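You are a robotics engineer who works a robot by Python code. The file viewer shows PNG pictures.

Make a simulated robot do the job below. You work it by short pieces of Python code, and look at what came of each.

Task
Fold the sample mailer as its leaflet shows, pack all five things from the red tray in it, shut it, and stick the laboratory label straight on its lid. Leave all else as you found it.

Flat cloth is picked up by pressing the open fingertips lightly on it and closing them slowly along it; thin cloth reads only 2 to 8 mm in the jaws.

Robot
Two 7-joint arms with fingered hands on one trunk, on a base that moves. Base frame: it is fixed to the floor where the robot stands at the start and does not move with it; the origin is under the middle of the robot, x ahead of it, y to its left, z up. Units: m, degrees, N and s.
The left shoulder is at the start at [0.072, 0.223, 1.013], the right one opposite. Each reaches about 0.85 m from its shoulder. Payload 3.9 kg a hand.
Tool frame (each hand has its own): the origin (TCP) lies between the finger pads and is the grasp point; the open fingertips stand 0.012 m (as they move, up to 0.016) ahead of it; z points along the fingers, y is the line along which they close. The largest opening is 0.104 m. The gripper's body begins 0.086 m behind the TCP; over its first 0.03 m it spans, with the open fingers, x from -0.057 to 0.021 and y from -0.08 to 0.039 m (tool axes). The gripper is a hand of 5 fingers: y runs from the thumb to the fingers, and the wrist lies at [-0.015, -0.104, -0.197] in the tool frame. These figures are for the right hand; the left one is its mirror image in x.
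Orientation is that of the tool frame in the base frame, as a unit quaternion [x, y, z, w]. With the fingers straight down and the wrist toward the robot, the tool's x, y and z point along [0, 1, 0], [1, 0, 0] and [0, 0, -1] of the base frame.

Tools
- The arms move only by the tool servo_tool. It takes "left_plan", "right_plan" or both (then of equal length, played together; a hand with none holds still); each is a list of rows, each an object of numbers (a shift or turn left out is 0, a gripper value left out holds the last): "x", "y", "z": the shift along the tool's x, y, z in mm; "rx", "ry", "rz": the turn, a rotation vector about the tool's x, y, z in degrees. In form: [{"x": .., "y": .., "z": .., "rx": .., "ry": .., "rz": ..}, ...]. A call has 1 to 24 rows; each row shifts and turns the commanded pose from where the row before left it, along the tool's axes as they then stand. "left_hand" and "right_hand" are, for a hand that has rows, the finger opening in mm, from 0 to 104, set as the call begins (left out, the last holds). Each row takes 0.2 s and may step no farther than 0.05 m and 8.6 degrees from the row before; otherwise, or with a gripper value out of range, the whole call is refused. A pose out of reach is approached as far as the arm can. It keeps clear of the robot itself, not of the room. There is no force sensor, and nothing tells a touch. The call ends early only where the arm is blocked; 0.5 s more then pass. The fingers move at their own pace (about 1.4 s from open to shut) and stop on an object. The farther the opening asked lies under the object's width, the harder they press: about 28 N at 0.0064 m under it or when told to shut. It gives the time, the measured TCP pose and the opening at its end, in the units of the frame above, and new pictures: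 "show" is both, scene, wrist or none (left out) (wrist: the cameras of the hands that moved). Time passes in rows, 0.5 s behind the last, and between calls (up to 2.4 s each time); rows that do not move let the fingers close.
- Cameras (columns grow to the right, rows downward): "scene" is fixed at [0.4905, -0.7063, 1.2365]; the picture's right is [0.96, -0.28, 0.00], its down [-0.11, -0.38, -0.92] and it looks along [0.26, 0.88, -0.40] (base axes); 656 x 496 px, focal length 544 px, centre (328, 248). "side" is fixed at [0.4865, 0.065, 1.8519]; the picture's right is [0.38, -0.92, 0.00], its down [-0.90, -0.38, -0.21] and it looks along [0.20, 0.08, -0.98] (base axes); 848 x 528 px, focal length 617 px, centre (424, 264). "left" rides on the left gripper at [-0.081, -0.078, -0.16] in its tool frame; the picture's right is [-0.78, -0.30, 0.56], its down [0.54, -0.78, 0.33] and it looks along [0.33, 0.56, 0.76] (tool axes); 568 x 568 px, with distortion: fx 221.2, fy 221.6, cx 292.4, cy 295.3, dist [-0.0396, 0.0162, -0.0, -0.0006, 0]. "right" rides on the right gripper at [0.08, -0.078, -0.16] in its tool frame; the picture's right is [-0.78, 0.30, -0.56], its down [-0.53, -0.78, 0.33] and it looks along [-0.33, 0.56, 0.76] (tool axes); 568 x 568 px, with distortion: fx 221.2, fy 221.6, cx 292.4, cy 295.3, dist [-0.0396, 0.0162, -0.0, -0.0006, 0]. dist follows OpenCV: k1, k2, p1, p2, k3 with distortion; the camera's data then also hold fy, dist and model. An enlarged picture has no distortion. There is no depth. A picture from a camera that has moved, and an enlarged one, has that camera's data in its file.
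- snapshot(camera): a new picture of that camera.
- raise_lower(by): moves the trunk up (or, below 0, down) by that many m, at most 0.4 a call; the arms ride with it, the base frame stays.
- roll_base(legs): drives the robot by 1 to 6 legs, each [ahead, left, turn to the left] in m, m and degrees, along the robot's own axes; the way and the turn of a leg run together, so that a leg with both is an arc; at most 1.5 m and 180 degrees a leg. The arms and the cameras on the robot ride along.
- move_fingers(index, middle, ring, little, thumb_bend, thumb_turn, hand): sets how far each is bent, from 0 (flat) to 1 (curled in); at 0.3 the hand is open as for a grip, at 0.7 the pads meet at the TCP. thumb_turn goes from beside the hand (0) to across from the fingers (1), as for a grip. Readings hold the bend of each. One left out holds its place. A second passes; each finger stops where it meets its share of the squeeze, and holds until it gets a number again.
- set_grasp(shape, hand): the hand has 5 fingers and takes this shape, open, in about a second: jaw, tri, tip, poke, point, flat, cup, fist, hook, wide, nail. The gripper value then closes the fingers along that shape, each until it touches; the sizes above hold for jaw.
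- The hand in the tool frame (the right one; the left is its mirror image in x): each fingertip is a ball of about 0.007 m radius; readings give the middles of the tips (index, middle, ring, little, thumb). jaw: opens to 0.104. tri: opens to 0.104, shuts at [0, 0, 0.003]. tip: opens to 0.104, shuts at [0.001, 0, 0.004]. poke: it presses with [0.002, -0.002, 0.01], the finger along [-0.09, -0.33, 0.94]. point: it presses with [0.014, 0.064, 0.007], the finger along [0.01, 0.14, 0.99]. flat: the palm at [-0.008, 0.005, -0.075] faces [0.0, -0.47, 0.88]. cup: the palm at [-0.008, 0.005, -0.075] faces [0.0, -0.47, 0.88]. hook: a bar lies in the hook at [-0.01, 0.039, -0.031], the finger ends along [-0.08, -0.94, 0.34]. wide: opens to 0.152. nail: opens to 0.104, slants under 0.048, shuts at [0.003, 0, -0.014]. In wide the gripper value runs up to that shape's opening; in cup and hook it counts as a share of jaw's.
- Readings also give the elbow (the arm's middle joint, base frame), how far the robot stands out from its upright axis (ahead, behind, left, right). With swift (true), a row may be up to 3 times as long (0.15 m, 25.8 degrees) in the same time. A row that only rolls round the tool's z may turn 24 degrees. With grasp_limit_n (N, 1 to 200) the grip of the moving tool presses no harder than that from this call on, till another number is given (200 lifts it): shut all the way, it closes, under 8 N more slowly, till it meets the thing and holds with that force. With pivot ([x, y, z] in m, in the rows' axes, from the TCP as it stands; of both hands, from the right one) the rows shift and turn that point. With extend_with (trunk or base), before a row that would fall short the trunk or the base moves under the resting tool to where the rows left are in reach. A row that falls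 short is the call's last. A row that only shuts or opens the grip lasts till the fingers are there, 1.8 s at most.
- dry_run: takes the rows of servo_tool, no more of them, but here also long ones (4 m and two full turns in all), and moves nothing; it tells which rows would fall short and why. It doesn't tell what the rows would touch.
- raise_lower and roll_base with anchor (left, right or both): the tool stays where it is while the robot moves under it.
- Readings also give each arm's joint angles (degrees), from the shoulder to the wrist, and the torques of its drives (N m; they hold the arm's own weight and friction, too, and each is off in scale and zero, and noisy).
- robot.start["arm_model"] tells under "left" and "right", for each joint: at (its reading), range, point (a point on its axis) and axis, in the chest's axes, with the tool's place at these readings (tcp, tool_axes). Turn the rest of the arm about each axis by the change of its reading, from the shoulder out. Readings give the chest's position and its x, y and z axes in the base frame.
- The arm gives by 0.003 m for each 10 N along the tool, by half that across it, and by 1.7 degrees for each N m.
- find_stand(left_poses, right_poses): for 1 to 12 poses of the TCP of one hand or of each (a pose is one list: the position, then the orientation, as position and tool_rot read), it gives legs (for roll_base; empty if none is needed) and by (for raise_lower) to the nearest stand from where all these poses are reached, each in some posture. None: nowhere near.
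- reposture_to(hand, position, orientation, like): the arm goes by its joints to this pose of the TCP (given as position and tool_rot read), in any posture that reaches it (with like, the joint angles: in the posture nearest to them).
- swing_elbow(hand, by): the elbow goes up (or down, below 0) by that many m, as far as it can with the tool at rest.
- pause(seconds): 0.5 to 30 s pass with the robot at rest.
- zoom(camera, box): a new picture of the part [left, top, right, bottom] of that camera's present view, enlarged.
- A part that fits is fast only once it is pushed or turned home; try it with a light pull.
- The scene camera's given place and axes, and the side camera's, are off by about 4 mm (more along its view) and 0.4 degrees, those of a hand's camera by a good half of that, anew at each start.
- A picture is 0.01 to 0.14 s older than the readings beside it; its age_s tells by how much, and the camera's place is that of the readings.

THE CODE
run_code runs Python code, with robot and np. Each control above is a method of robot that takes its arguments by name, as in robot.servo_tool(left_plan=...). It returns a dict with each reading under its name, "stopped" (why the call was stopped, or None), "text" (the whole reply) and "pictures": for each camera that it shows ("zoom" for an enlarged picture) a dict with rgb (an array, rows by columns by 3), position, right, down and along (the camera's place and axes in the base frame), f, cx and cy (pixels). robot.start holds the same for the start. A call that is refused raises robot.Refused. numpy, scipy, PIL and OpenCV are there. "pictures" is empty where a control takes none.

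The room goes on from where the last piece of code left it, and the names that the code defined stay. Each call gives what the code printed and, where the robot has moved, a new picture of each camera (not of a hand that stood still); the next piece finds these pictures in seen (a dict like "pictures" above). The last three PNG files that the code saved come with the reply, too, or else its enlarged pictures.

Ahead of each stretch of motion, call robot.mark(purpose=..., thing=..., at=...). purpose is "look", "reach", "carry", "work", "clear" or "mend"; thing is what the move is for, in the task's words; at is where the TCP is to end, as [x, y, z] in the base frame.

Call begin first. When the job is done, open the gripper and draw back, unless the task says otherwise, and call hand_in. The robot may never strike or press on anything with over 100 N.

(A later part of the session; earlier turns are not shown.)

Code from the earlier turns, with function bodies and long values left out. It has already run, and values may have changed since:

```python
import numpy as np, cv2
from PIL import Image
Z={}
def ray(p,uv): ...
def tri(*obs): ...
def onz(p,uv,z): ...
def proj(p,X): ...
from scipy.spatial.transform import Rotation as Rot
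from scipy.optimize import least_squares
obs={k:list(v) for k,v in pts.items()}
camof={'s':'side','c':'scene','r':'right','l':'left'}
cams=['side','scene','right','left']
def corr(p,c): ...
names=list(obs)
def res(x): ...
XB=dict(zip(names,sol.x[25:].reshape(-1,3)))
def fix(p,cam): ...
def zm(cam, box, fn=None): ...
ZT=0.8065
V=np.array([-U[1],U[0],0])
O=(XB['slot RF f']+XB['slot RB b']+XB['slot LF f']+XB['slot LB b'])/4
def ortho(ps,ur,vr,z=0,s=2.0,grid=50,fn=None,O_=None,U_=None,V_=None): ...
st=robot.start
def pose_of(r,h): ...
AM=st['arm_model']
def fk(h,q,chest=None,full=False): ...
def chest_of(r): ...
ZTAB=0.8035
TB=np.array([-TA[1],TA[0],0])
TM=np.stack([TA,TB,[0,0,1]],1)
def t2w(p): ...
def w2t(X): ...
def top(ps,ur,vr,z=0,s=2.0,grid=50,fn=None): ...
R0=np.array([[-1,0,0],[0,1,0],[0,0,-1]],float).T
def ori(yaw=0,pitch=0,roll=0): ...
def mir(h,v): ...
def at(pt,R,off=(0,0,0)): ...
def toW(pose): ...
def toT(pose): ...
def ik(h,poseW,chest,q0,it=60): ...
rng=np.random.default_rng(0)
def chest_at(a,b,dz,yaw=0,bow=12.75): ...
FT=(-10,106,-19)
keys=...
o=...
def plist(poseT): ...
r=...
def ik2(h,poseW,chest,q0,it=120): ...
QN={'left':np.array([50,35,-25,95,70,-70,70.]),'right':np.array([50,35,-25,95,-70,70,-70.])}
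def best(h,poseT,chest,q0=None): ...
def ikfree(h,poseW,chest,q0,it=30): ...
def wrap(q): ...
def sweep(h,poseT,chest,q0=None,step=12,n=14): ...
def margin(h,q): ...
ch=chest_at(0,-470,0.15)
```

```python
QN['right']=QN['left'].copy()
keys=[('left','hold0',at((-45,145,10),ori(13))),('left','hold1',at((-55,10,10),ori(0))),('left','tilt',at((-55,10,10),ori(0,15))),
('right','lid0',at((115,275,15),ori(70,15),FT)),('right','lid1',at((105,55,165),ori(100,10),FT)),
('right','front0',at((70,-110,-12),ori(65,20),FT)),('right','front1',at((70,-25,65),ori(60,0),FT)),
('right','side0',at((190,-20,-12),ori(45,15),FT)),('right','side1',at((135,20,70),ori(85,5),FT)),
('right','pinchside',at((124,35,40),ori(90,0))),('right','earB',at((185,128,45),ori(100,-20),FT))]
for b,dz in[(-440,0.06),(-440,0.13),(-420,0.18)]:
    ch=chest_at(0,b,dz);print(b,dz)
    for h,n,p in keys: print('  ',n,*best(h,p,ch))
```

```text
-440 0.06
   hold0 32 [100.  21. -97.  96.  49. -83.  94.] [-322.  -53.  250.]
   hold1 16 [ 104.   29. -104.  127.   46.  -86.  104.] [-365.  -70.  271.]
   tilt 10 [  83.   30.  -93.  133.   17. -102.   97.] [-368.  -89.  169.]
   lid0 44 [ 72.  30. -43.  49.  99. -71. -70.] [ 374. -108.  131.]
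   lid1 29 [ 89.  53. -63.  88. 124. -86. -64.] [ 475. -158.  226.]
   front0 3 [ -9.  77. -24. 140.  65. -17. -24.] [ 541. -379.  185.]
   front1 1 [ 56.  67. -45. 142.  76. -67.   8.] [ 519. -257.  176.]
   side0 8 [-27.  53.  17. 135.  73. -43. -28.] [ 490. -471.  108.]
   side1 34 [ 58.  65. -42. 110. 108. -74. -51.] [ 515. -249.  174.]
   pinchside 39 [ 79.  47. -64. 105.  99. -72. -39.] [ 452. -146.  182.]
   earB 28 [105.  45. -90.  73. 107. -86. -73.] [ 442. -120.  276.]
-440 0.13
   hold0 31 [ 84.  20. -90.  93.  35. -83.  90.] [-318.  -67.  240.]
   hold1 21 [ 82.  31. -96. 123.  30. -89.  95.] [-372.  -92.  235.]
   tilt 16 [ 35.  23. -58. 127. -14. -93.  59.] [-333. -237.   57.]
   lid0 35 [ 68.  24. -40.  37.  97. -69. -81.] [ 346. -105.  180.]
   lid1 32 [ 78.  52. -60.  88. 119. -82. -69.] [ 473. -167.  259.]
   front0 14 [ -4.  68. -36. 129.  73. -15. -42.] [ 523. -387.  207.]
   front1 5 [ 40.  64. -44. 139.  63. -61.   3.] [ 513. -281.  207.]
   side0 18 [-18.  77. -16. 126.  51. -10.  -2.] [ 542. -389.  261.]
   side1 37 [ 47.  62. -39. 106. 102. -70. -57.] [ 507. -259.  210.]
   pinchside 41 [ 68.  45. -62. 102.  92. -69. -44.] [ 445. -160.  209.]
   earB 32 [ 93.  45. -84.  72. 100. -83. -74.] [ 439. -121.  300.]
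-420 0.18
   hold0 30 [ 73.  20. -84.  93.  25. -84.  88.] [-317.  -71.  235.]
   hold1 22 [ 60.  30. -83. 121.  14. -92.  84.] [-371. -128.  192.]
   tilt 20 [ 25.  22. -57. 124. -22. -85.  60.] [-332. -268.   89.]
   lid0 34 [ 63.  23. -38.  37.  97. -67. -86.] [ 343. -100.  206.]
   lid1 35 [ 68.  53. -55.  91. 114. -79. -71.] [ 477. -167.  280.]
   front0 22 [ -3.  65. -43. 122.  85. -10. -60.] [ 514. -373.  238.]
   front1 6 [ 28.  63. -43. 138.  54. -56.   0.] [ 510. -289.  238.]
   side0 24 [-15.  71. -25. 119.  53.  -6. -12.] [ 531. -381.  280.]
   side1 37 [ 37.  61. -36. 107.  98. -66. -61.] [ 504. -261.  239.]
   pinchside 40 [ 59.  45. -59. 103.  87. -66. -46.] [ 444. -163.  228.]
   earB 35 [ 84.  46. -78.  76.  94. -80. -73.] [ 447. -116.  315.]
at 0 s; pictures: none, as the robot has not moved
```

```python
LAST={'r':st}
def leg_to(a,b,head=None):
    x,y,hd=LAST['r']['robot x, y, heading']
    tgt=t2w([a,b,0]);H=np.degrees(np.arctan2(TB[1],TB[0]))+(0 if head is None else head)
    th=np.radians(H-hd);c_,s_=np.cos(np.radians(hd)),np.sin(np.radians(hd))
    d=np.array([[c_,s_],[-s_,c_]])@(tgt[:2]-[x,y])
    if abs(th)>1e-4:
        Vm=np.array([[np.sin(th),-(1-np.cos(th))],[1-np.cos(th),np.sin(th)]])/th;d=np.linalg.solve(Vm,d)
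    return [float(d[0]),float(d[1]),float(np.degrees(th))]
def mark(purpose,thing,pT): robot.mark(purpose=purpose,thing=thing,at=[float(x) for x in t2w(pT)])
def ang(R):
    e=Rot.from_matrix(R@R0.T).as_euler('ZYX',degrees=True);return np.round([e[0],e[2],e[1]],1)
def rep(r,hands=('left','right')):
    LAST['r']=r
    print('t',r['clock'],'stopped:',r['stopped'])
    for h in hands:
        p,R=toT(pose_of(r,h));pf,Rf=toT(fk(h,r[h+'_joint angles'],chest_of(r)))
        s=''
        if h in CMD: s=' meas-cmd %s rot %s'%(np.round(p-CMD[h][0],1),np.round(np.degrees(Rot.from_matrix(R@CMD[h][1].T).as_rotvec()),1))
        print(h,np.round(p,1),ang(R),s,'fk-meas',np.round(pf-p,1),'open',r[h+'_opening'],'\n   q',r[h+'_joint angles'],'tq',r[h+'_joint torques'],'elbow',np.round(w2t(r[h+'_elbow'])))
CMD={}
leg=leg_to(0,-440);print(leg)
mark('reach','sample mailer',(-45,145,10))
r=robot.roll_base(legs=[leg]);rep(r)
print(r['robot x, y, heading'],w2t(list(r['robot x, y, heading'][:2])+[0]))
if r['stopped'] is None:
    r=robot.raise_lower(by=0.14,anchor='both');rep(r);print(r['text'])
```

```text
[0.1314972677237256, -0.27756311073943846, 15.571570019232455]
t 2.5 stopped: None
left [-241.3    3.7  220.9] [ 0.2 -0.2 -0.1]  fk-meas [ 0.4 -3.1  2.5] open 0.1037 
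   q [101.9, 52.8, -41.5, 122.8, 79.5, -115.3, 58.2] tq [12.1, -0.35, 5.24, -1.86, -0.54, 0.28, 0.06] elbow [-482. -156.  221.]
right [141.6  42.5 263. ] [ 0.3 -0.2  0. ]  fk-meas [ 2.1 -4.3  2.7] open 0.1037 
   q [115.4, 36.1, -54.6, 109.8, -102.8, 115.1, -115.3] tq [15.56, -0.54, 3.53, -1.54, -0.48, -0.34, -0.08] elbow [401. -98. 283.]
[0.1669, -0.256, 15.6] [  -2.49490274 -437.05006693 -803.5       ]
t 5.2 stopped: None
left [-241.9    3.1  218.8] [ 0.4 -0.3 -0. ]  fk-meas [-0.2 -0.9  1.6] open 0.1037 
   q [72.0, 59.8, -53.7, 126.6, 60.0, -92.2, 57.4] tq [12.53, 2.66, 6.96, 0.25, -0.56, 0.26, 0.06] elbow [-500. -244.  311.]
right [142.4  41.3 261.5] [ 0.3 -0.3 -0. ]  fk-meas [-0.8 -1.4  1.2] open 0.1037 
   q [89.4, 42.2, -67.0, 116.1, -118.4, 96.9, -113.9] tq [16.71, 0.42, 4.92, -0.48, -0.51, -0.28, -0.09] elbow [ 425. -157.  355.]
clock: 5.2
left_position: [0.5272, 0.0921, 1.0223]
left_tool_rot: [0.603, 0.798, -0.002, -0.001]
left_opening: 0.1037
left_shape: jaw
left_bend: [0.3, 0.3, 0.3, 0.3, 0.3, 0.97]
left_fingertips: [[-0.0053, 0.0582, 0.003], [0.0112, 0.0582, 0.0036], [0.0274, 0.06, 0.0001], [0.0433, 0.0567, -0.0195], [0.0006, -0.0587, 0.0024]]
left_joint angles: [72.0, 59.8, -53.7, 126.6, 60.0, -92.2, 57.4]
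left_joint torques: [12.53, 2.66, 6.96, 0.25, -0.56, 0.26, 0.06]
left_elbow: [0.22, 0.275, 1.1143]
right_position: [0.6666, -0.268, 1.065]
right_tool_rot: [0.603, 0.797, -0.002, -0.001]
right_opening: 0.1037
right_shape: jaw
right_bend: [0.3, 0.3, 0.3, 0.3, 0.3, 0.97]
right_fingertips: [[0.0057, 0.058, 0.003], [-0.0107, 0.0584, 0.0039], [-0.0282, 0.0592, 0.0006], [-0.0429, 0.0565, -0.0196], [-0.0002, -0.059, 0.0021]]
right_joint angles: [89.4, 42.2, -67.0, 116.1, -118.4, 96.9, -113.9]
right_joint torques: [16.71, 0.42, 4.92, -0.48, -0.51, -0.28, -0.09]
right_elbow: [0.5507, -0.5935, 1.1588]
trunk travel left (down, up): [-0.282, 0.109]
robot x, y, heading: [0.167, -0.256, 15.6]
stands out: [0.554, 0.378, 0.574, 0.502]
chest position: [0.1526, -0.2594, 1.1665]
chest axes: [[0.9618, 0.2699, -0.0462], [-0.2703, 0.9628, -0.0005], [0.0444, 0.013, 0.9989]]
at 5 s; pictures: scene, right, left, side
```

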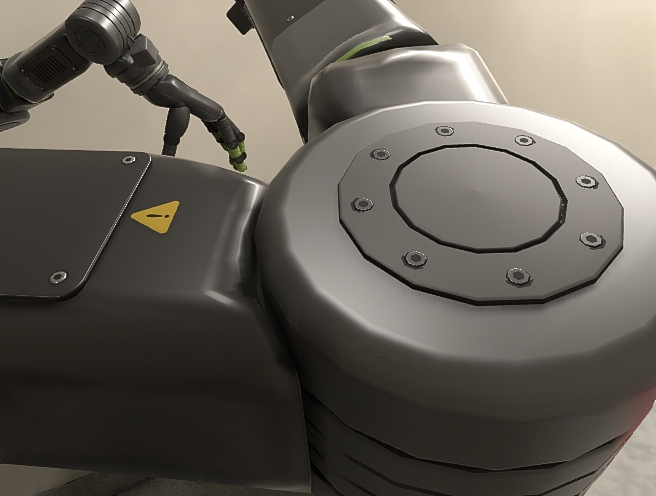

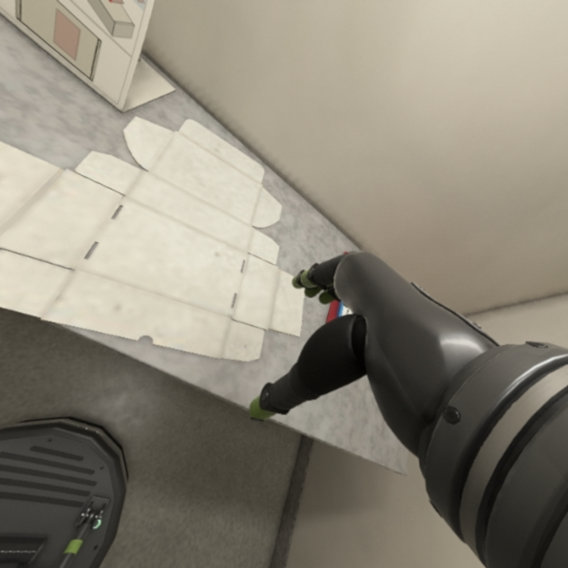

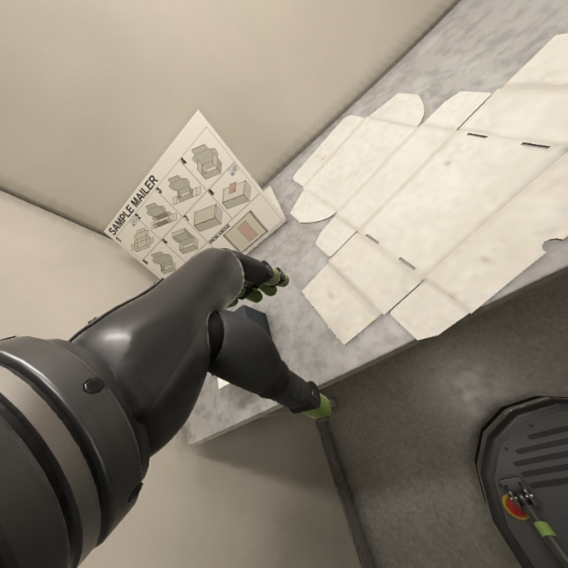

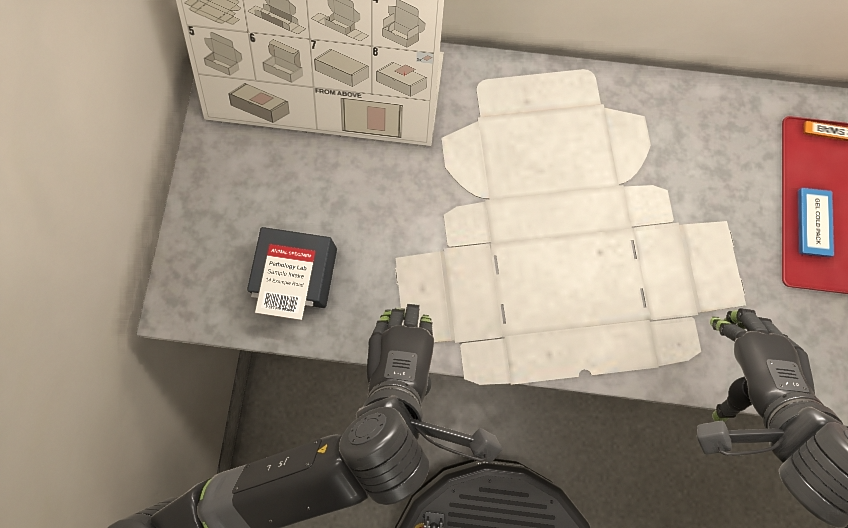

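```python
def overlay(p,X,fn=None,col=(255,0,0),lines=None):
    im=p['rgb'].copy()
    for u,v in proj(p,X):
        if 0<=u<im.shape[1] and 0<=v<im.shape[0]: cv2.circle(im,(int((u-.5)*16),int((v-.5)*16)),32,col,1,cv2.LINE_AA,4)
    if fn: Image.fromarray(im).save(fn)
    return im
Z['r4']=zm('right',[20,160,190,330],None);Z['r5']=zm('right',[170,200,340,370],None)
Z['l4']=zm('left',[295,190,465,360],None);Z['l5']=zm('left',[398,20,568,190],None)
XA=np.array([XB[k] for k in names])
Image.fromarray(np.hstack([overlay(Z[k],XA) for k in('r4','r5')])).save('a.png')
Image.fromarray(np.hstack([overlay(Z[k],XA) for k in('l4','l5')])).save('b.png')
ch=chest_of(LAST['r'])
for db in(0,0.04):
    print(db)
    for h,n,p in keys: print('  ',n,*best(h,p,(ch[0]+TB*db,ch[1])))
```

```text
0
   hold0 37 [ 69.  15. -83.  78.  31. -78.  80.] [-293. -119.  236.]
   hold1 30 [ 64.  29. -87. 111.  26. -85.  84.] [-367. -154.  220.]
   tilt 27 [ 37.  26. -66. 117.  -7. -86.  69.] [-351. -239.  114.]
   lid0 -99 [  70.   12.  -31.    3.   89.  -72. -100.] [ 289. -118.  235.]
   lid1 30 [ 71.  45. -64.  73. 118. -84. -77.] [ 440. -183.  281.]
   front0 24 [ -6.  61. -36. 120.  85. -23. -54.] [ 500. -422.  190.]
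   front1 15 [ 34.  60. -47. 128.  65. -60.  -4.] [ 495. -308.  217.]
   side0 28 [ -7.  70. -31. 116.  72. -15. -24.] [ 526. -415.  241.]
   side1 43 [ 44.  56. -45.  94. 102. -71. -63.] [ 482. -272.  223.]
   pinchside 45 [ 59.  40. -63.  88.  94. -70. -53.] [ 416. -187.  226.]
   earB 30 [ 81.  35. -81.  52.  98. -84. -84.] [ 390. -137.  308.]
0.04
   hold0 33 [ 70.  18. -87.  88.  31. -82.  87.] [-312.  -83.  239.]
   hold1 25 [ 64.  30. -91. 119.  24. -89.  90.] [-372. -116.  222.]
   tilt 21 [ 27.  24. -62. 123. -14. -89.  63.] [-343. -241.   85.]
   lid0 20 [ 62.  19. -36.  22.  95. -70. -91.] [314. -95. 214.]
   lid1 33 [ 66.  51. -60.  85. 117. -82. -72.] [ 464. -173.  272.]
   front0 19 [-10.  66. -40. 124.  82. -15. -51.] [ 515. -389.  218.]
   front1 8 [ 27.  63. -44. 136.  61. -59.  -0.] [ 506. -293.  222.]
   side0 23 [-19.  75. -26. 121.  58.  -8. -10.] [ 534. -389.  268.]
   side1 41 [ 35.  60. -40. 103. 101. -69. -60.] [ 498. -265.  223.]
   pinchside 45 [ 55.  44. -61.  99.  91. -68. -47.] [ 436. -170.  220.]
   earB 33 [ 80.  43. -82.  68.  98. -82. -77.] [ 428. -125.  308.]
at 5 s; pictures: a.png, b.png
```

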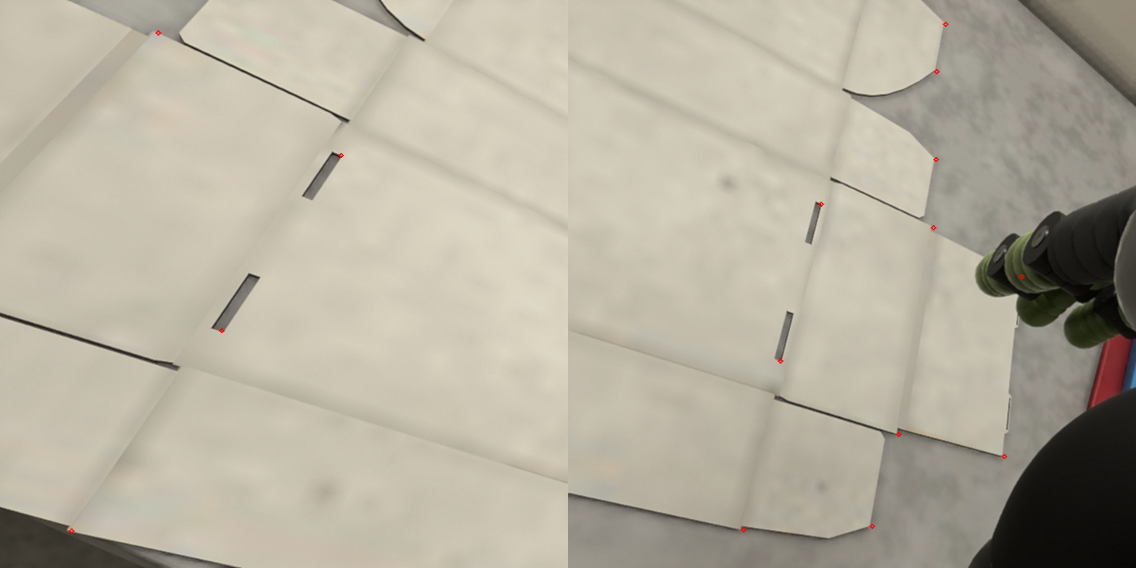

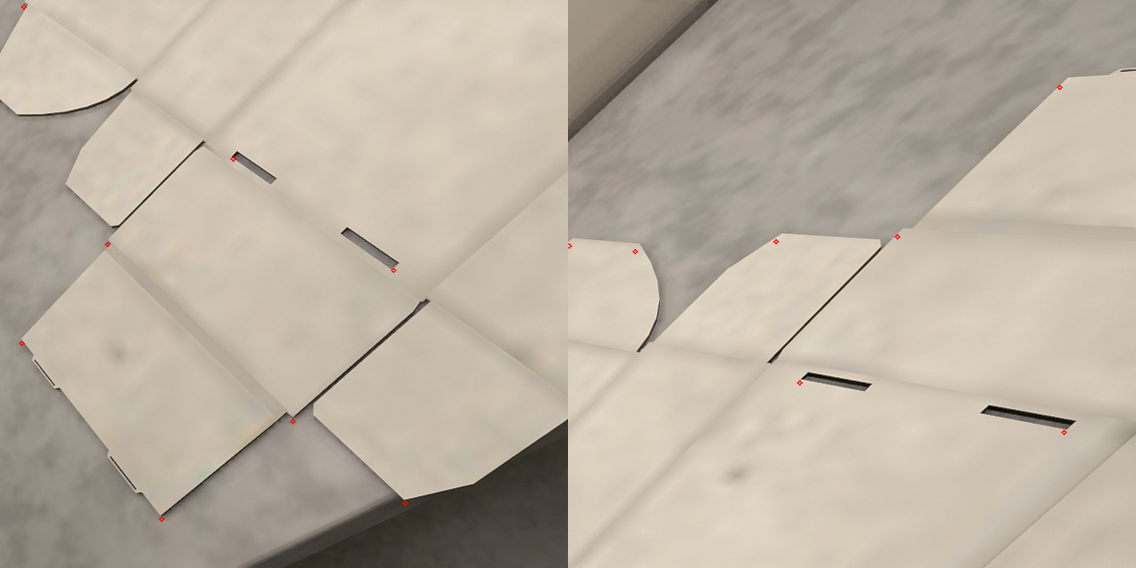

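```python
from scipy.spatial.transform import Slerp
def sync(h,r=None):
    r=r or LAST['r'];CMD[h]=toT(pose_of(r,h))
def dist(A,B): return np.linalg.norm(B[0]-A[0]),np.degrees(Rot.from_matrix(A[1].T@B[1]).magnitude())
def lerp(A,B,s):
    return A[0]+(B[0]-A[0])*s,A[1]@Rot.from_rotvec(Rot.from_matrix(A[1].T@B[1]).as_rotvec()*s).as_matrix()
def resample(P,v=30,w=7,n=None,smooth=0,off=(0,0,0)):
    "P: poses incl. start. v may be a list per segment. returns poses after each row"
    off=np.array(off,float);P=[(p+R@off,R) for p,R in P]
    vs=v if hasattr(v,'__len__') else [v]*(len(P)-1)
    c=[0]
    for A,B,vv in zip(P[:-1],P[1:],vs):
        d,a=dist(A,B);c.append(c[-1]+max(d/vv,a/w,1e-6))
    c=np.array(c);n=n or max(1,int(np.ceil(c[-1]-1e-3)))
    def f(t):
        t=min(max(t,0),c[-1]);i=min(np.searchsorted(c,t,side='right')-1,len(P)-2)
        return lerp(P[i],P[i+1],(t-c[i])/(c[i+1]-c[i]))
    out=[]
    for t in np.linspace(0,c[-1],n+1)[1:]:
        s=min(smooth,t,c[-1]-t)
        if s>1e-6:
            S=[f(t+k*s) for k in(-1,-.5,0,.5,1)]
            out.append((np.mean([x[0] for x in S],0),Rot.from_matrix(np.array([x[1] for x in S])).mean().as_matrix()))
        else: out.append(f(t))
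    return [(p-R@off,R) for p,R in out]
def rows_of(start,poses):
    rows=[];p,R=start
    for p2,R2 in poses:
        d=R.T@(p2-p);rv=np.degrees(Rot.from_matrix(R.T@R2).as_rotvec())
        rows.append(dict(zip(('x','y','z','rx','ry','rz'),[round(float(x),3) for x in list(d)+list(rv)])));p,R=p2,R2
    return rows
def path(h,way,**k): return resample([CMD[h]]+list(way),**k)
def check(left=None,right=None):
    kw={}
    for h,ps in(('left',left),('right',right)):
        if ps:
            if len(ps)>24: ps=[ps[int(round(i))] for i in np.linspace(0,len(ps)-1,24)]
            print(h,robot.dry_run(**{h+'_plan':rows_of(CMD[h],ps)})['text'].split('fingertips at')[0])
def run(left=None,right=None,lh=None,rh=None,quiet=False,**kw):
    n=max(len(left or []),len(right or []));pl={}
    for h,ps in(('left',left),('right',right)):
        if ps: pl[h]=list(ps)+[ps[-1]]*(n-len(ps))
    k=int(np.ceil(n/24));edges=np.round(np.linspace(0,n,k+1)).astype(int)
    for i0,i1 in zip(edges[:-1],edges[1:]):
        a={h+'_plan':rows_of(CMD[h],ps[i0:i1]) for h,ps in pl.items()}
        if i0==0:
            if lh is not None: a['left_hand']=float(lh)
            if rh is not None: a['right_hand']=float(rh)
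        r=robot.servo_tool(**a,**kw);LAST['r']=r
        if r['stopped']:
            print('STOPPED',r['text'][:600]);rep(r)
            for h in pl: sync(h,r)
            return r
        for h,ps in pl.items(): CMD[h]=ps[i1-1]
    if not quiet: rep(r,list(pl))
    return r
def tips(h,r=None):
    r=r or LAST['r'];p,R=toT(pose_of(r,h));return p+np.array(r[h+'_fingertips'])*1000@R.T
mark('reach','sample mailer',(-45,145,10))
r=robot.roll_base(legs=[[0.05,0,0]]);rep(r);sync('left');sync('right')
BY0=np.degrees(np.arctan2(V[1],V[0])-np.arctan2(TB[1],TB[0]));BC0=w2t(O)[:2];print(BY0,BC0)
def b2t(p,c,yaw):
    c_,s_=np.cos(np.radians(yaw)),np.sin(np.radians(yaw));return np.array([c[0]+c_*p[0]-s_*p[1],c[1]+s_*p[0]+c_*p[1],p[2]])
hp=b2t((-45,-24,0),BC0,BY0)
ps=path('left',[(hp+[-25,-15,70],ori(BY0*0.8)),(hp+[0,0,28],ori(BY0))],v=[35,15],smooth=1)
check(left=ps)
r=run(left=ps,lh=74);print(r['left_fingertips']);print(np.round(tips('left'),1))
```

```text
t 6.7 stopped: None
left [-242.4   55.9  219. ] [ 0.4 -0.3 -0.1]  fk-meas [-0.2 -2.4  2.1] open 0.1037 
   q [72.1, 59.8, -53.6, 126.5, 60.1, -92.2, 57.3] tq [12.55, 2.4, 6.86, 0.42, -0.54, 0.28, 0.09] elbow [-500. -194.  308.]
right [141.4  93.4 261.5] [ 0.1 -0.3 -0.2]  fk-meas [ 0.4 -2.4  1.3] open 0.1036 
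   q [89.5, 42.2, -67.0, 116.0, -118.3, 97.0, -114.0] tq [16.65, -0.27, 4.5, -0.06, -0.5, -0.24, -0.03] elbow [ 427. -106.  357.]
13.559893541639976 [-1.71790371e-14  1.84874264e+02]
left every row is in reach
left 
t 9.9 stopped: None
left [-37.  148.3  28.6] [13.3  0.1  0.2]  meas-cmd [ 1.1 -2.7  0.6] rot [ 0.1  0.2 -0.2] fk-meas [ 0.9 -2.7  2.9] open 0.0746 
   q [63.2, 16.7, -75.2, 90.9, 25.0, -89.7, 80.4] tq [16.69, -0.6, 6.72, 3.19, -0.74, -0.02, 0.09] elbow [-303.  -86.  209.]
[[-0.0065, 0.044, 0.0043], [0.0119, 0.0438, 0.0036], [0.0264, 0.0445, -0.0001], [0.0423, 0.0458, -0.0148], [0.0003, -0.0446, 0.0027]]
[[-40.9 192.6  24.4]
 [-58.7 188.1  25.2]
 [-73.  185.5  28.9]
 [-88.7 183.   43.7]
 [-27.  104.8  25.8]]
at 10 s; pictures: scene, right, left, side
```

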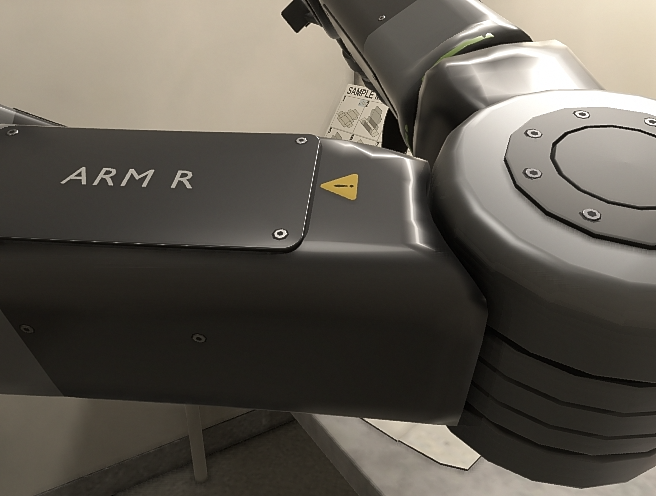

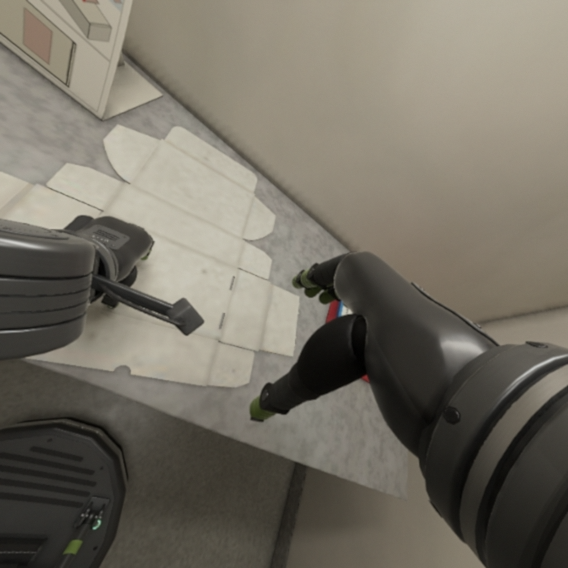

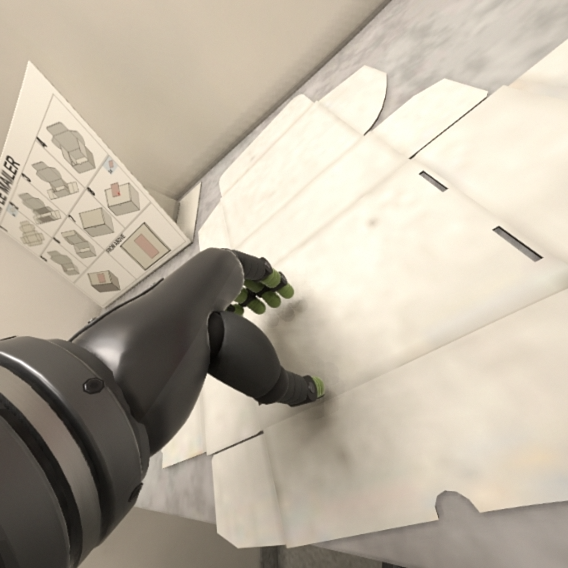

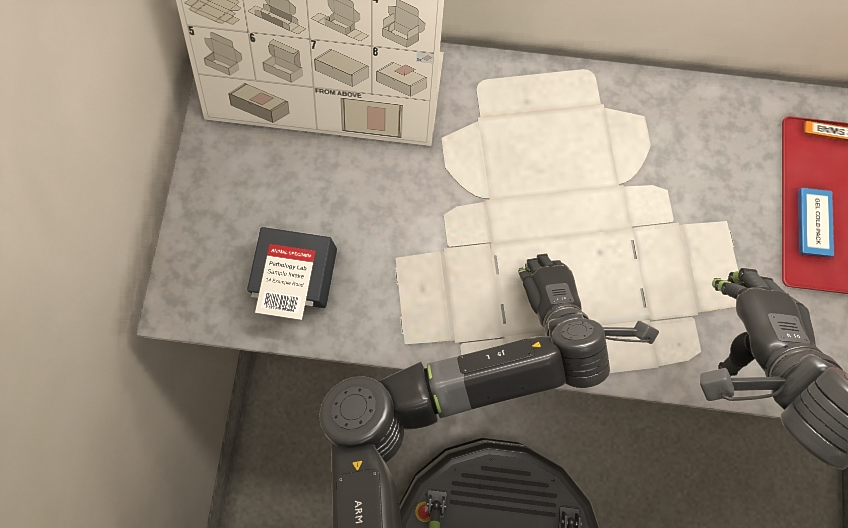

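```python
Z['l6']=zm('left',[398,130,568,300],None);Z['l7']=zm('left',[185,390,355,560],None);Z['l8']=zm('left',[330,50,500,220],None)
Image.fromarray(np.hstack([overlay(Z[k],XA) for k in('l6','l7')])).save('a.png')
Z['l9']=zm('left',[225,245,335,415],None)
Image.fromarray(np.hstack([overlay(Z['l8'],XA),overlay(Z['l9'],np.array([t2w(x) for x in tips('left')]))])).save('b.png')
```

```text
at 10 s; pictures: a.png, b.png
```

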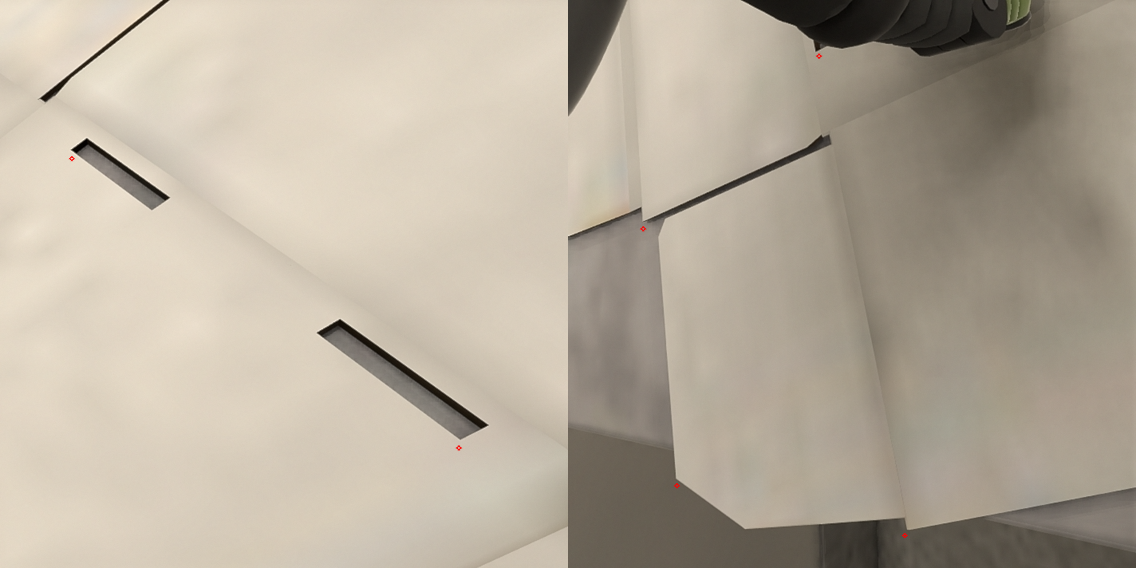

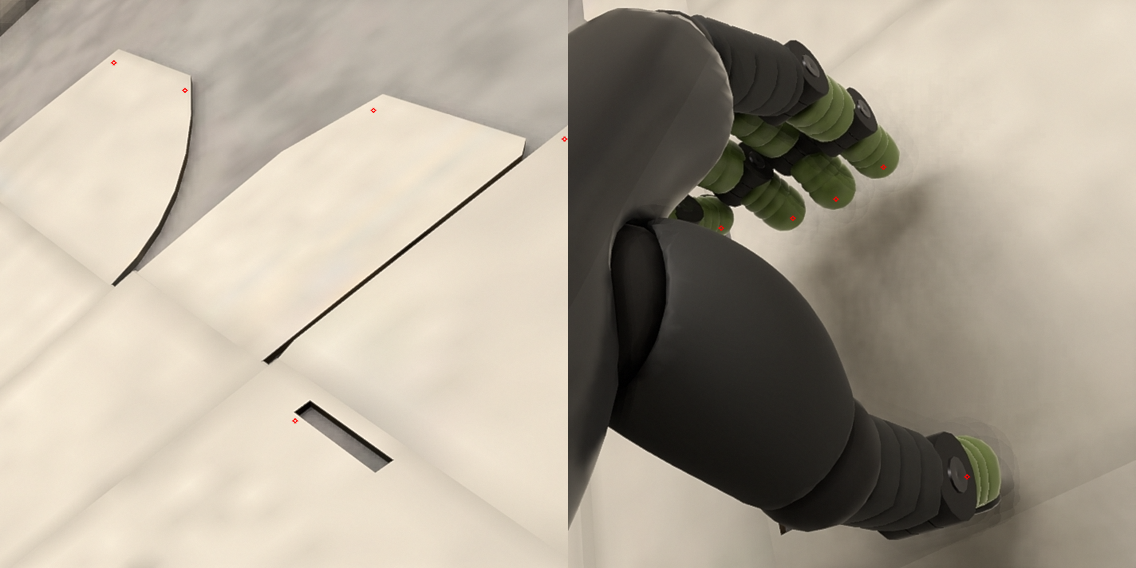

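```python
more={'r4':{'L outer back':(154,30),'slot LB b':(336,154),'slot LF f':(217,329),'front wall L':(68,530)},
'r5':{'slot RB b':(250,203),'slot RF f':(211,360),'R outer front':(329,433),'R inner front':(435,455),'FR ear':(303,526),'front wall R':(173,531),'BR ear':(367,159),'lidear R2':(368,71),'lidear R':(377,24)},
'l4':{'slot LB b':(235,155),'slot LF f':(396,266),'L outer back':(111,240),'L outer front':(294,417),'L inner back':(22,339),'L inner front':(162,515),'FL ear':(406,499)},
'l5':{'slot RB b':(237,376),'slot RF f':(502,425),'R outer back':(335,229),'BR ear':(213,234),'R inner back':(500,78)},
'l6':{'slot RB b':(80,145),'slot RF f':(474,432)},
'l7':{'L outer front':(76,221),'FL ear':(108,479),'front wall L':(339,530)},
'l8':{'lidear R':(118,50),'lidear R2':(191,76),'BR ear':(383,94),'slot RB b':(303,407)}}
obs2={k:list(v) for k,v in obs.items()}
for zn,d in more.items():
    for k,uv in d.items(): obs2[k].append((zn,uv))
grp={'r1':0,'r2':0,'r3':0,'l1':1,'l2':1,'l3':1,'r4':2,'r5':2,'l4':3,'l5':3,'l6':4,'l7':4,'l8':4}
def corrL(p,c):
    M=np.stack([p['right'],p['down'],p['along']],1);return corr(p,np.concatenate([M@c[:3],M@c[3:]]))
def res2(x):
    C=x[:24].reshape(4,6);G=x[25:55].reshape(5,6);X=x[55:].reshape(-1,3);z0=x[24];r=[];cache={}
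    for i,k in enumerate(names):
        for zn,uv in obs2[k]:
            if zn not in cache:
                c=C[cams.index(camof[zn[0]])]
                cache[zn]=corr(corrL(Z[zn],c),G[grp[zn]]) if zn in grp else corr(Z[zn],c)
            r+=list((proj(cache[zn],X[i])[0]-np.array(uv)-0.5)/1.0)
        r.append((X[i,2]-z0)/(0.0004 if 'slot' in k else 0.0007))
    for j in range(4):
        s=1 if j<2 else 0.6
        r+=list(C[j,:3]/(0.003*s));r+=list(C[j,3:]/(np.radians(0.3)*s))
    for g in G: r+=list(g[:3]/0.001);r+=list(g[3:]/np.radians(0.15))
    return np.array(r)
sol2=least_squares(res2,np.concatenate([np.zeros(24),[ZT],np.zeros(30),XA.ravel()]),loss='soft_l1',f_scale=2,x_scale=0.001)
C2=sol2.x[:24].reshape(4,6);G=sol2.x[25:55].reshape(5,6)
print(np.round(C2[:,:3]*1000,1),np.round(np.degrees(C2[:,3:]),2),sol2.x[24]);print(np.round(G[:,:3]*1000,1),np.round(np.degrees(G[:,3:]),2))
X2=sol2.x[55:].reshape(-1,3);print(np.round((X2-XA).mean(0)*1000,1),np.sqrt(np.mean(res2(sol2.x)**2)))
print(np.sqrt(np.diag(np.linalg.inv(sol2.jac.T@sol2.jac)))[24])
```

```text
[[ 0.5  0.3  2.6]
 [-5.2  0.8  2.8]
 [ 0.9 -1.   1.6]
 [ 0.1  1.   1.6]] [[-0.07 -0.11  0.01]
 [-0.05  0.32  0.13]
 [-0.1   0.01 -0.04]
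 [-0.12 -0.03 -0.08]] 0.8056844368369986
[[ 0.8 -0.  -0.1]
 [ 0.2 -0.2 -0.1]
 [-0.2 -0.2  0. ]
 [-0.1 -0.1  0.3]
 [-0.4  0.5 -0.7]] [[-0.    0.08 -0.04]
 [-0.05  0.05  0.04]
 [-0.03 -0.03  0.02]
 [ 0.03  0.    0.04]
 [ 0.03  0.    0.01]]
[ 1.2 -0.2 -0.8] 0.4605810248630696
0.0016857534751036941
at 10 s; pictures: none, as the robot has not moved
```

```python
CC=dict(zip(cams,C2))
def fix(p,cam): return corr(p,CC[cam]) if cam in('side','scene') else corrL(p,CC[cam])
def zm(cam, box, fn=None):
    z=robot.zoom(camera=cam, box=[int(b) for b in box])['pictures']['zoom']
    if fn: Image.fromarray(z['rgb']).save(fn)
    return fix(z,cam)
def snap(cam): return fix(robot.snapshot(camera=cam)['pictures'][cam],cam)
mark('work','sample mailer',hp+[0,0,10])
prev=LAST['r']
r=run(left=path('left',[(hp+[0,0,14],ori(BY0,-0.8)),(hp+[0,0,9.5],ori(BY0,-0.8))],v=[8,2.5]))
print(r['left_fingertips']);print(np.round(tips('left'),1))
def wrench(h,r,r0):
    p,R,P,A=fk(h,r[h+'_joint angles'],chest_of(r),True)
    J=np.cross(A,p-P);d=np.array(r[h+'_joint torques'])-np.array(r0[h+'_joint torques'])
    return np.round(np.linalg.lstsq(J,d,rcond=None)[0]@TM,1)
print(wrench('left',r,prev))
```

```text
t 11.0 stopped: None
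left [-36.6 148.   12.5] [13.3 -0.8  0.2]  meas-cmd [ 1.6 -3.   3. ] rot [-0.   0.2 -0.2] fk-meas [-0.6 -2.7  1.6] open 0.0746 
   q [61.7, 16.6, -75.4, 89.2, 24.5, -87.7, 80.2] tq [16.07, -0.47, 6.07, 3.04, -0.72, 0.04, 0.09] elbow [-301.  -90.  201.]
[[-0.0065, 0.044, 0.0043], [0.0119, 0.0438, 0.0036], [0.0264, 0.0445, -0.0001], [0.0423, 0.0458, -0.0148], [0.0003, -0.0446, 0.0027]]
[[-40.4 192.3   7.6]
 [-58.2 187.9   8.3]
 [-72.5 185.2  12.1]
 [-88.3 183.   26.8]
 [-26.5 104.5  10.4]]
[ 0.1  0.1 -1.5]
at 11 s; pictures: scene, left, side
```

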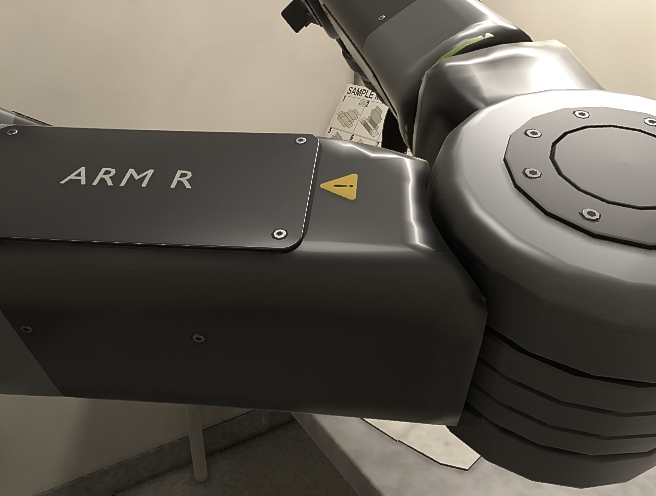

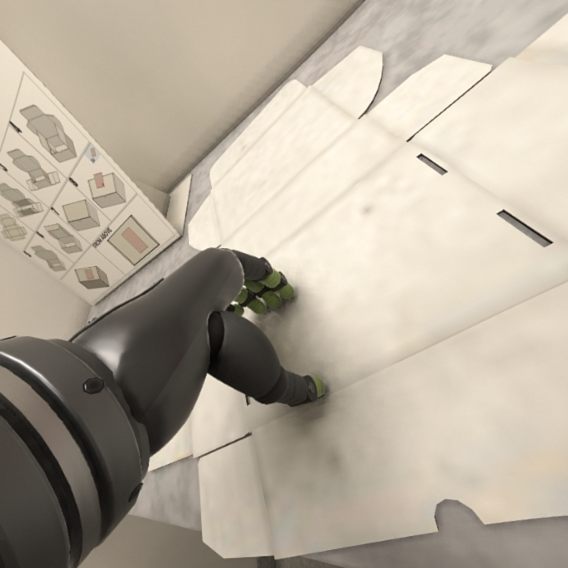

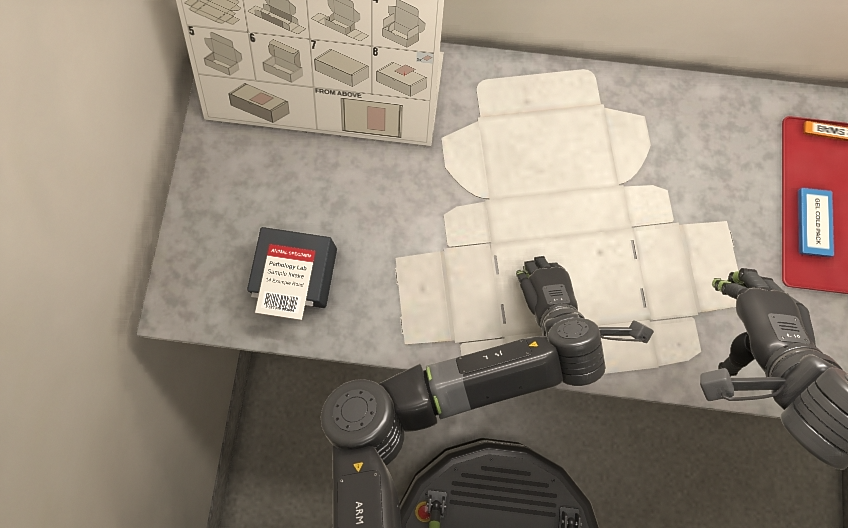

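```python
CMD['left']=(CMD['left'][0]+[1.3,-2.8,1.5],CMD['left'][1])
p=CMD['left'][0]
c_,s_=np.cos(np.radians(BY0)),np.sin(np.radians(BY0))
HB=np.array([[c_,s_],[-s_,c_]])@(p[:2]-BC0);print(HB)
way=[(b2t((HB[0],HB[1],9.3),BC0,BY0),ori(BY0,0.9))]
for s in np.linspace(0,1,6)[1:]:
    c=BC0*(1-s)+np.array([0,35])*s;y=BY0*(1-s)
    way.append((b2t((HB[0],HB[1],9.3),c,y),ori(y,0.9)))
ps=path('left',way,v=[1.5,10,15,15,15,10])
print(len(ps));check(left=ps)
mark('work','sample mailer',way[-1][0])
r=run(left=ps);print(np.round(tips('left'),1),wrench('left',r,prev))
S=snap('side');top([S],(-400,400),(-200,620),z=2,s=1.3,grid=50,fn='a.png');
```

```text
[-44.39272977 -27.02675121]
13
left every row is in reach
left 
t 14.1 stopped: None
left [-44.7   8.4   9.1] [-0.4  0.9  0.1]  meas-cmd [-0.3  0.5 -0.2] rot [ 0.   0.1 -0.4] fk-meas [-0.8 -1.7  2.4] open 0.0729 
   q [54.6, 28.0, -82.2, 120.8, 17.6, -94.2, 83.8] tq [11.67, 0.38, 5.14, 3.02, -0.28, -0.15, 0.02] elbow [-364. -127.  183.]
[[-37.9  52.5   5.5]
 [-55.1  54.2   6.5]
 [-70.8  53.1  10. ]
 [-86.7  54.3  24.7]
 [-45.3 -36.1   5.7]] [-1.  -3.8 -6.2]
at 14 s; pictures: scene, left, side, a.png
```

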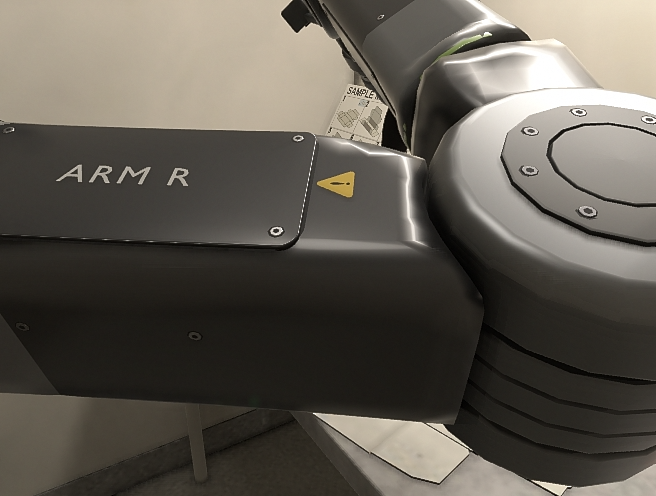

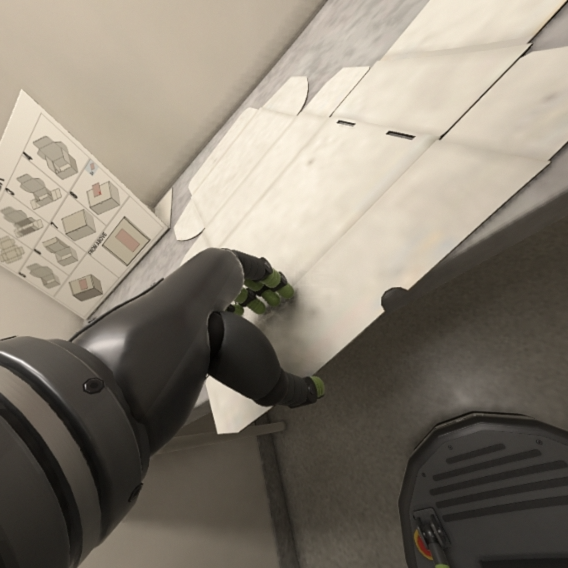

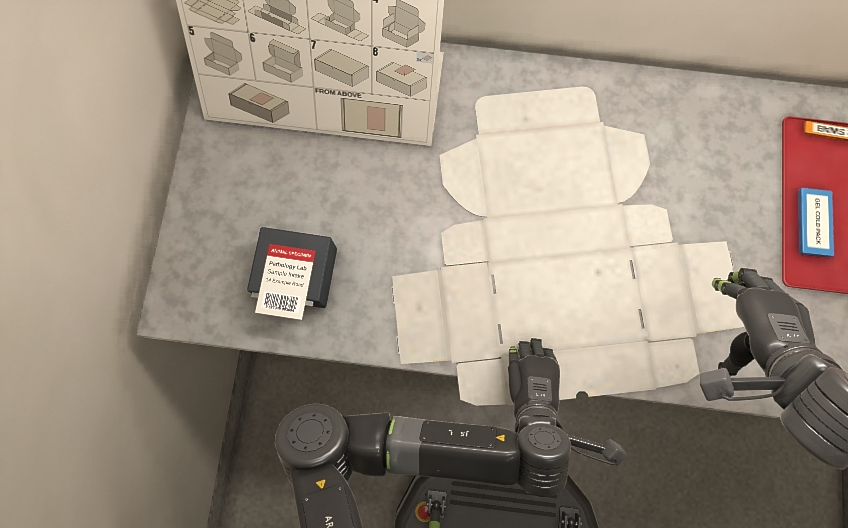

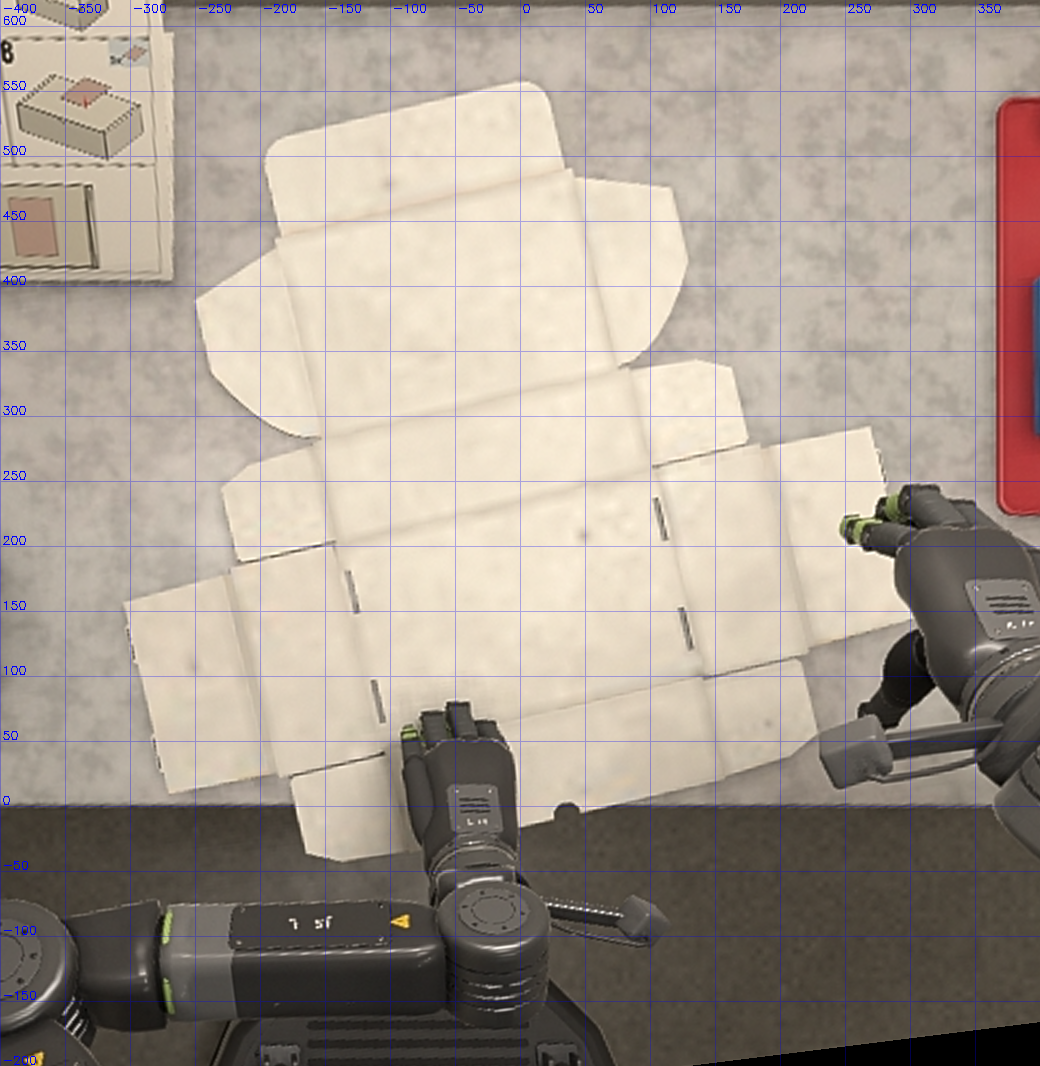

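```python
print(LAST['r']['left_fingertips'],LAST['r']['left_bend'],LAST['r']['chest position'],prev['chest position'])
Z['l10']=zm('left',[235,255,315,335],'a.png')
Z['l11']=zm('left',[320,60,500,240],'b.png')
Z['s4']=zm('side',[385,235,765,420],'c.png')
```

```text
[[-0.0065, 0.044, 0.0043], [0.0107, 0.0456, 0.0034], [0.0264, 0.0445, -0.0001], [0.0423, 0.0458, -0.0148], [0.0003, -0.0446, 0.0027]] [0.42, 0.4, 0.41, 0.42, 0.43, 0.99] [0.2011, -0.2475, 1.1666] [0.2003, -0.2477, 1.1666]
at 14 s; pictures: a.png, b.png, c.png
```

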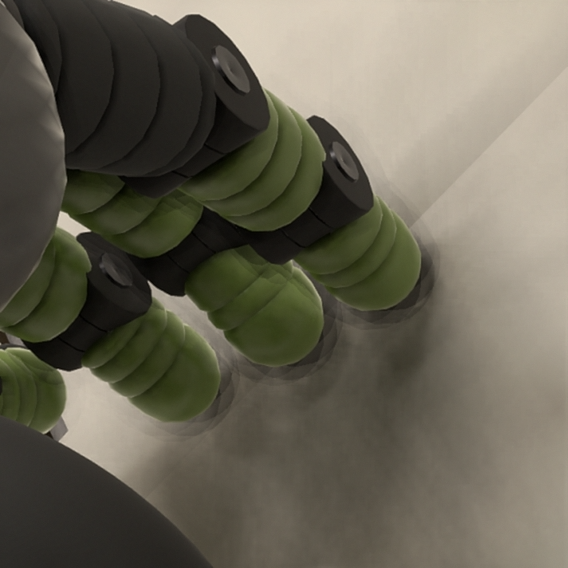

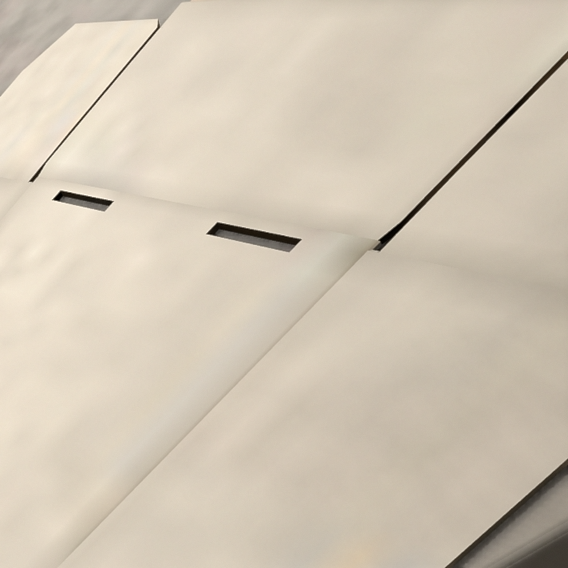

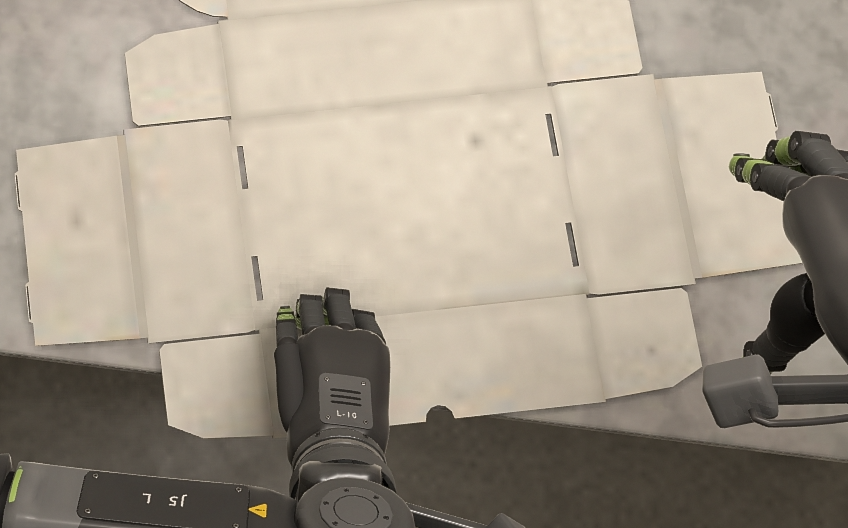

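```python
def fitbox(obs_,h=1.0):
    "obs_: (picture,uv,(u,v)) of base features; returns centre,yaw"
    A=np.array([w2t(onz(p,np.array(uv)+.5,ZTAB+h/1000))[:2] for p,uv,_ in obs_]);B=np.array([o[2] for o in obs_],float)
    a=A-A.mean(0);b=B-B.mean(0);y=np.arctan2((b[:,0]*a[:,1]-b[:,1]*a[:,0]).sum(),(a*b).sum())
    Rm=np.array([[np.cos(y),-np.sin(y)],[np.sin(y),np.cos(y)]]);c=A.mean(0)-Rm@B.mean(0)
    print('fit',np.round(c,1),round(np.degrees(y),2),'res',np.round(np.abs(A-c-B@Rm.T).max(),1));return c,np.degrees(y)
z=Z['s4']
BC1,BY1=fitbox([(z,(240,146),(-121.5,59.7)),(z,(259.5,300),(-121.5,-59.7)),(z,(548.5,114),(121.5,59.7)),(z,(575.5,265.5),(121.5,-59.7))],2)
HB=np.array([-35,-27.])
def holdpose(s,hh,pitch=0.7):
    c=BC1*(1-s)+np.array([0,35])*s;y=BY1*(1-s)
    return (b2t((HB[0],HB[1],hh),c,y),ori(y,pitch))
p=CMD['left']
mark('mend','sample mailer',holdpose(0,6)[0])
ps=path('left',[(p[0]+[0,12,14],p[1]),holdpose(0.1,24),holdpose(0,13),holdpose(0,6)],v=[15,35,12,3.5],smooth=0.6)
r0=run(left=ps);print(np.round(tips('left'),1),wrench('left',r0,prev),r0['left_fingertips'])
```

```text
fit [ -0.8 150.8] 13.19 res 0.4
t 16.3 stopped: None
left [-29.4 117.8  11. ] [13.2  0.7  0.2]  meas-cmd [-0.7  1.4  5. ] rot [-0.   0.2 -0. ] fk-meas [ 0.4 -1.5  0.8] open 0.0746 
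   q [59.6, 17.1, -76.8, 95.5, 21.3, -91.7, 84.1] tq [11.07, -0.62, 3.71, 2.2, -0.12, 0.03, 0.04] elbow [-304.  -92.  196.]
[[-33.2 162.2   7.2]
 [-51.1 158.9   7.2]
 [-65.3 155.1  11.7]
 [-81.  152.6  26.5]
 [-20.2  73.2   7.1]] [  1.8  -0.7 -10.5] [[-0.0065, 0.044, 0.0043], [0.0117, 0.0449, 0.0044], [0.0264, 0.0445, -0.0001], [0.0423, 0.0458, -0.0148], [0.0012, -0.0456, 0.0033]]
at 16 s; pictures: scene, left, side
```

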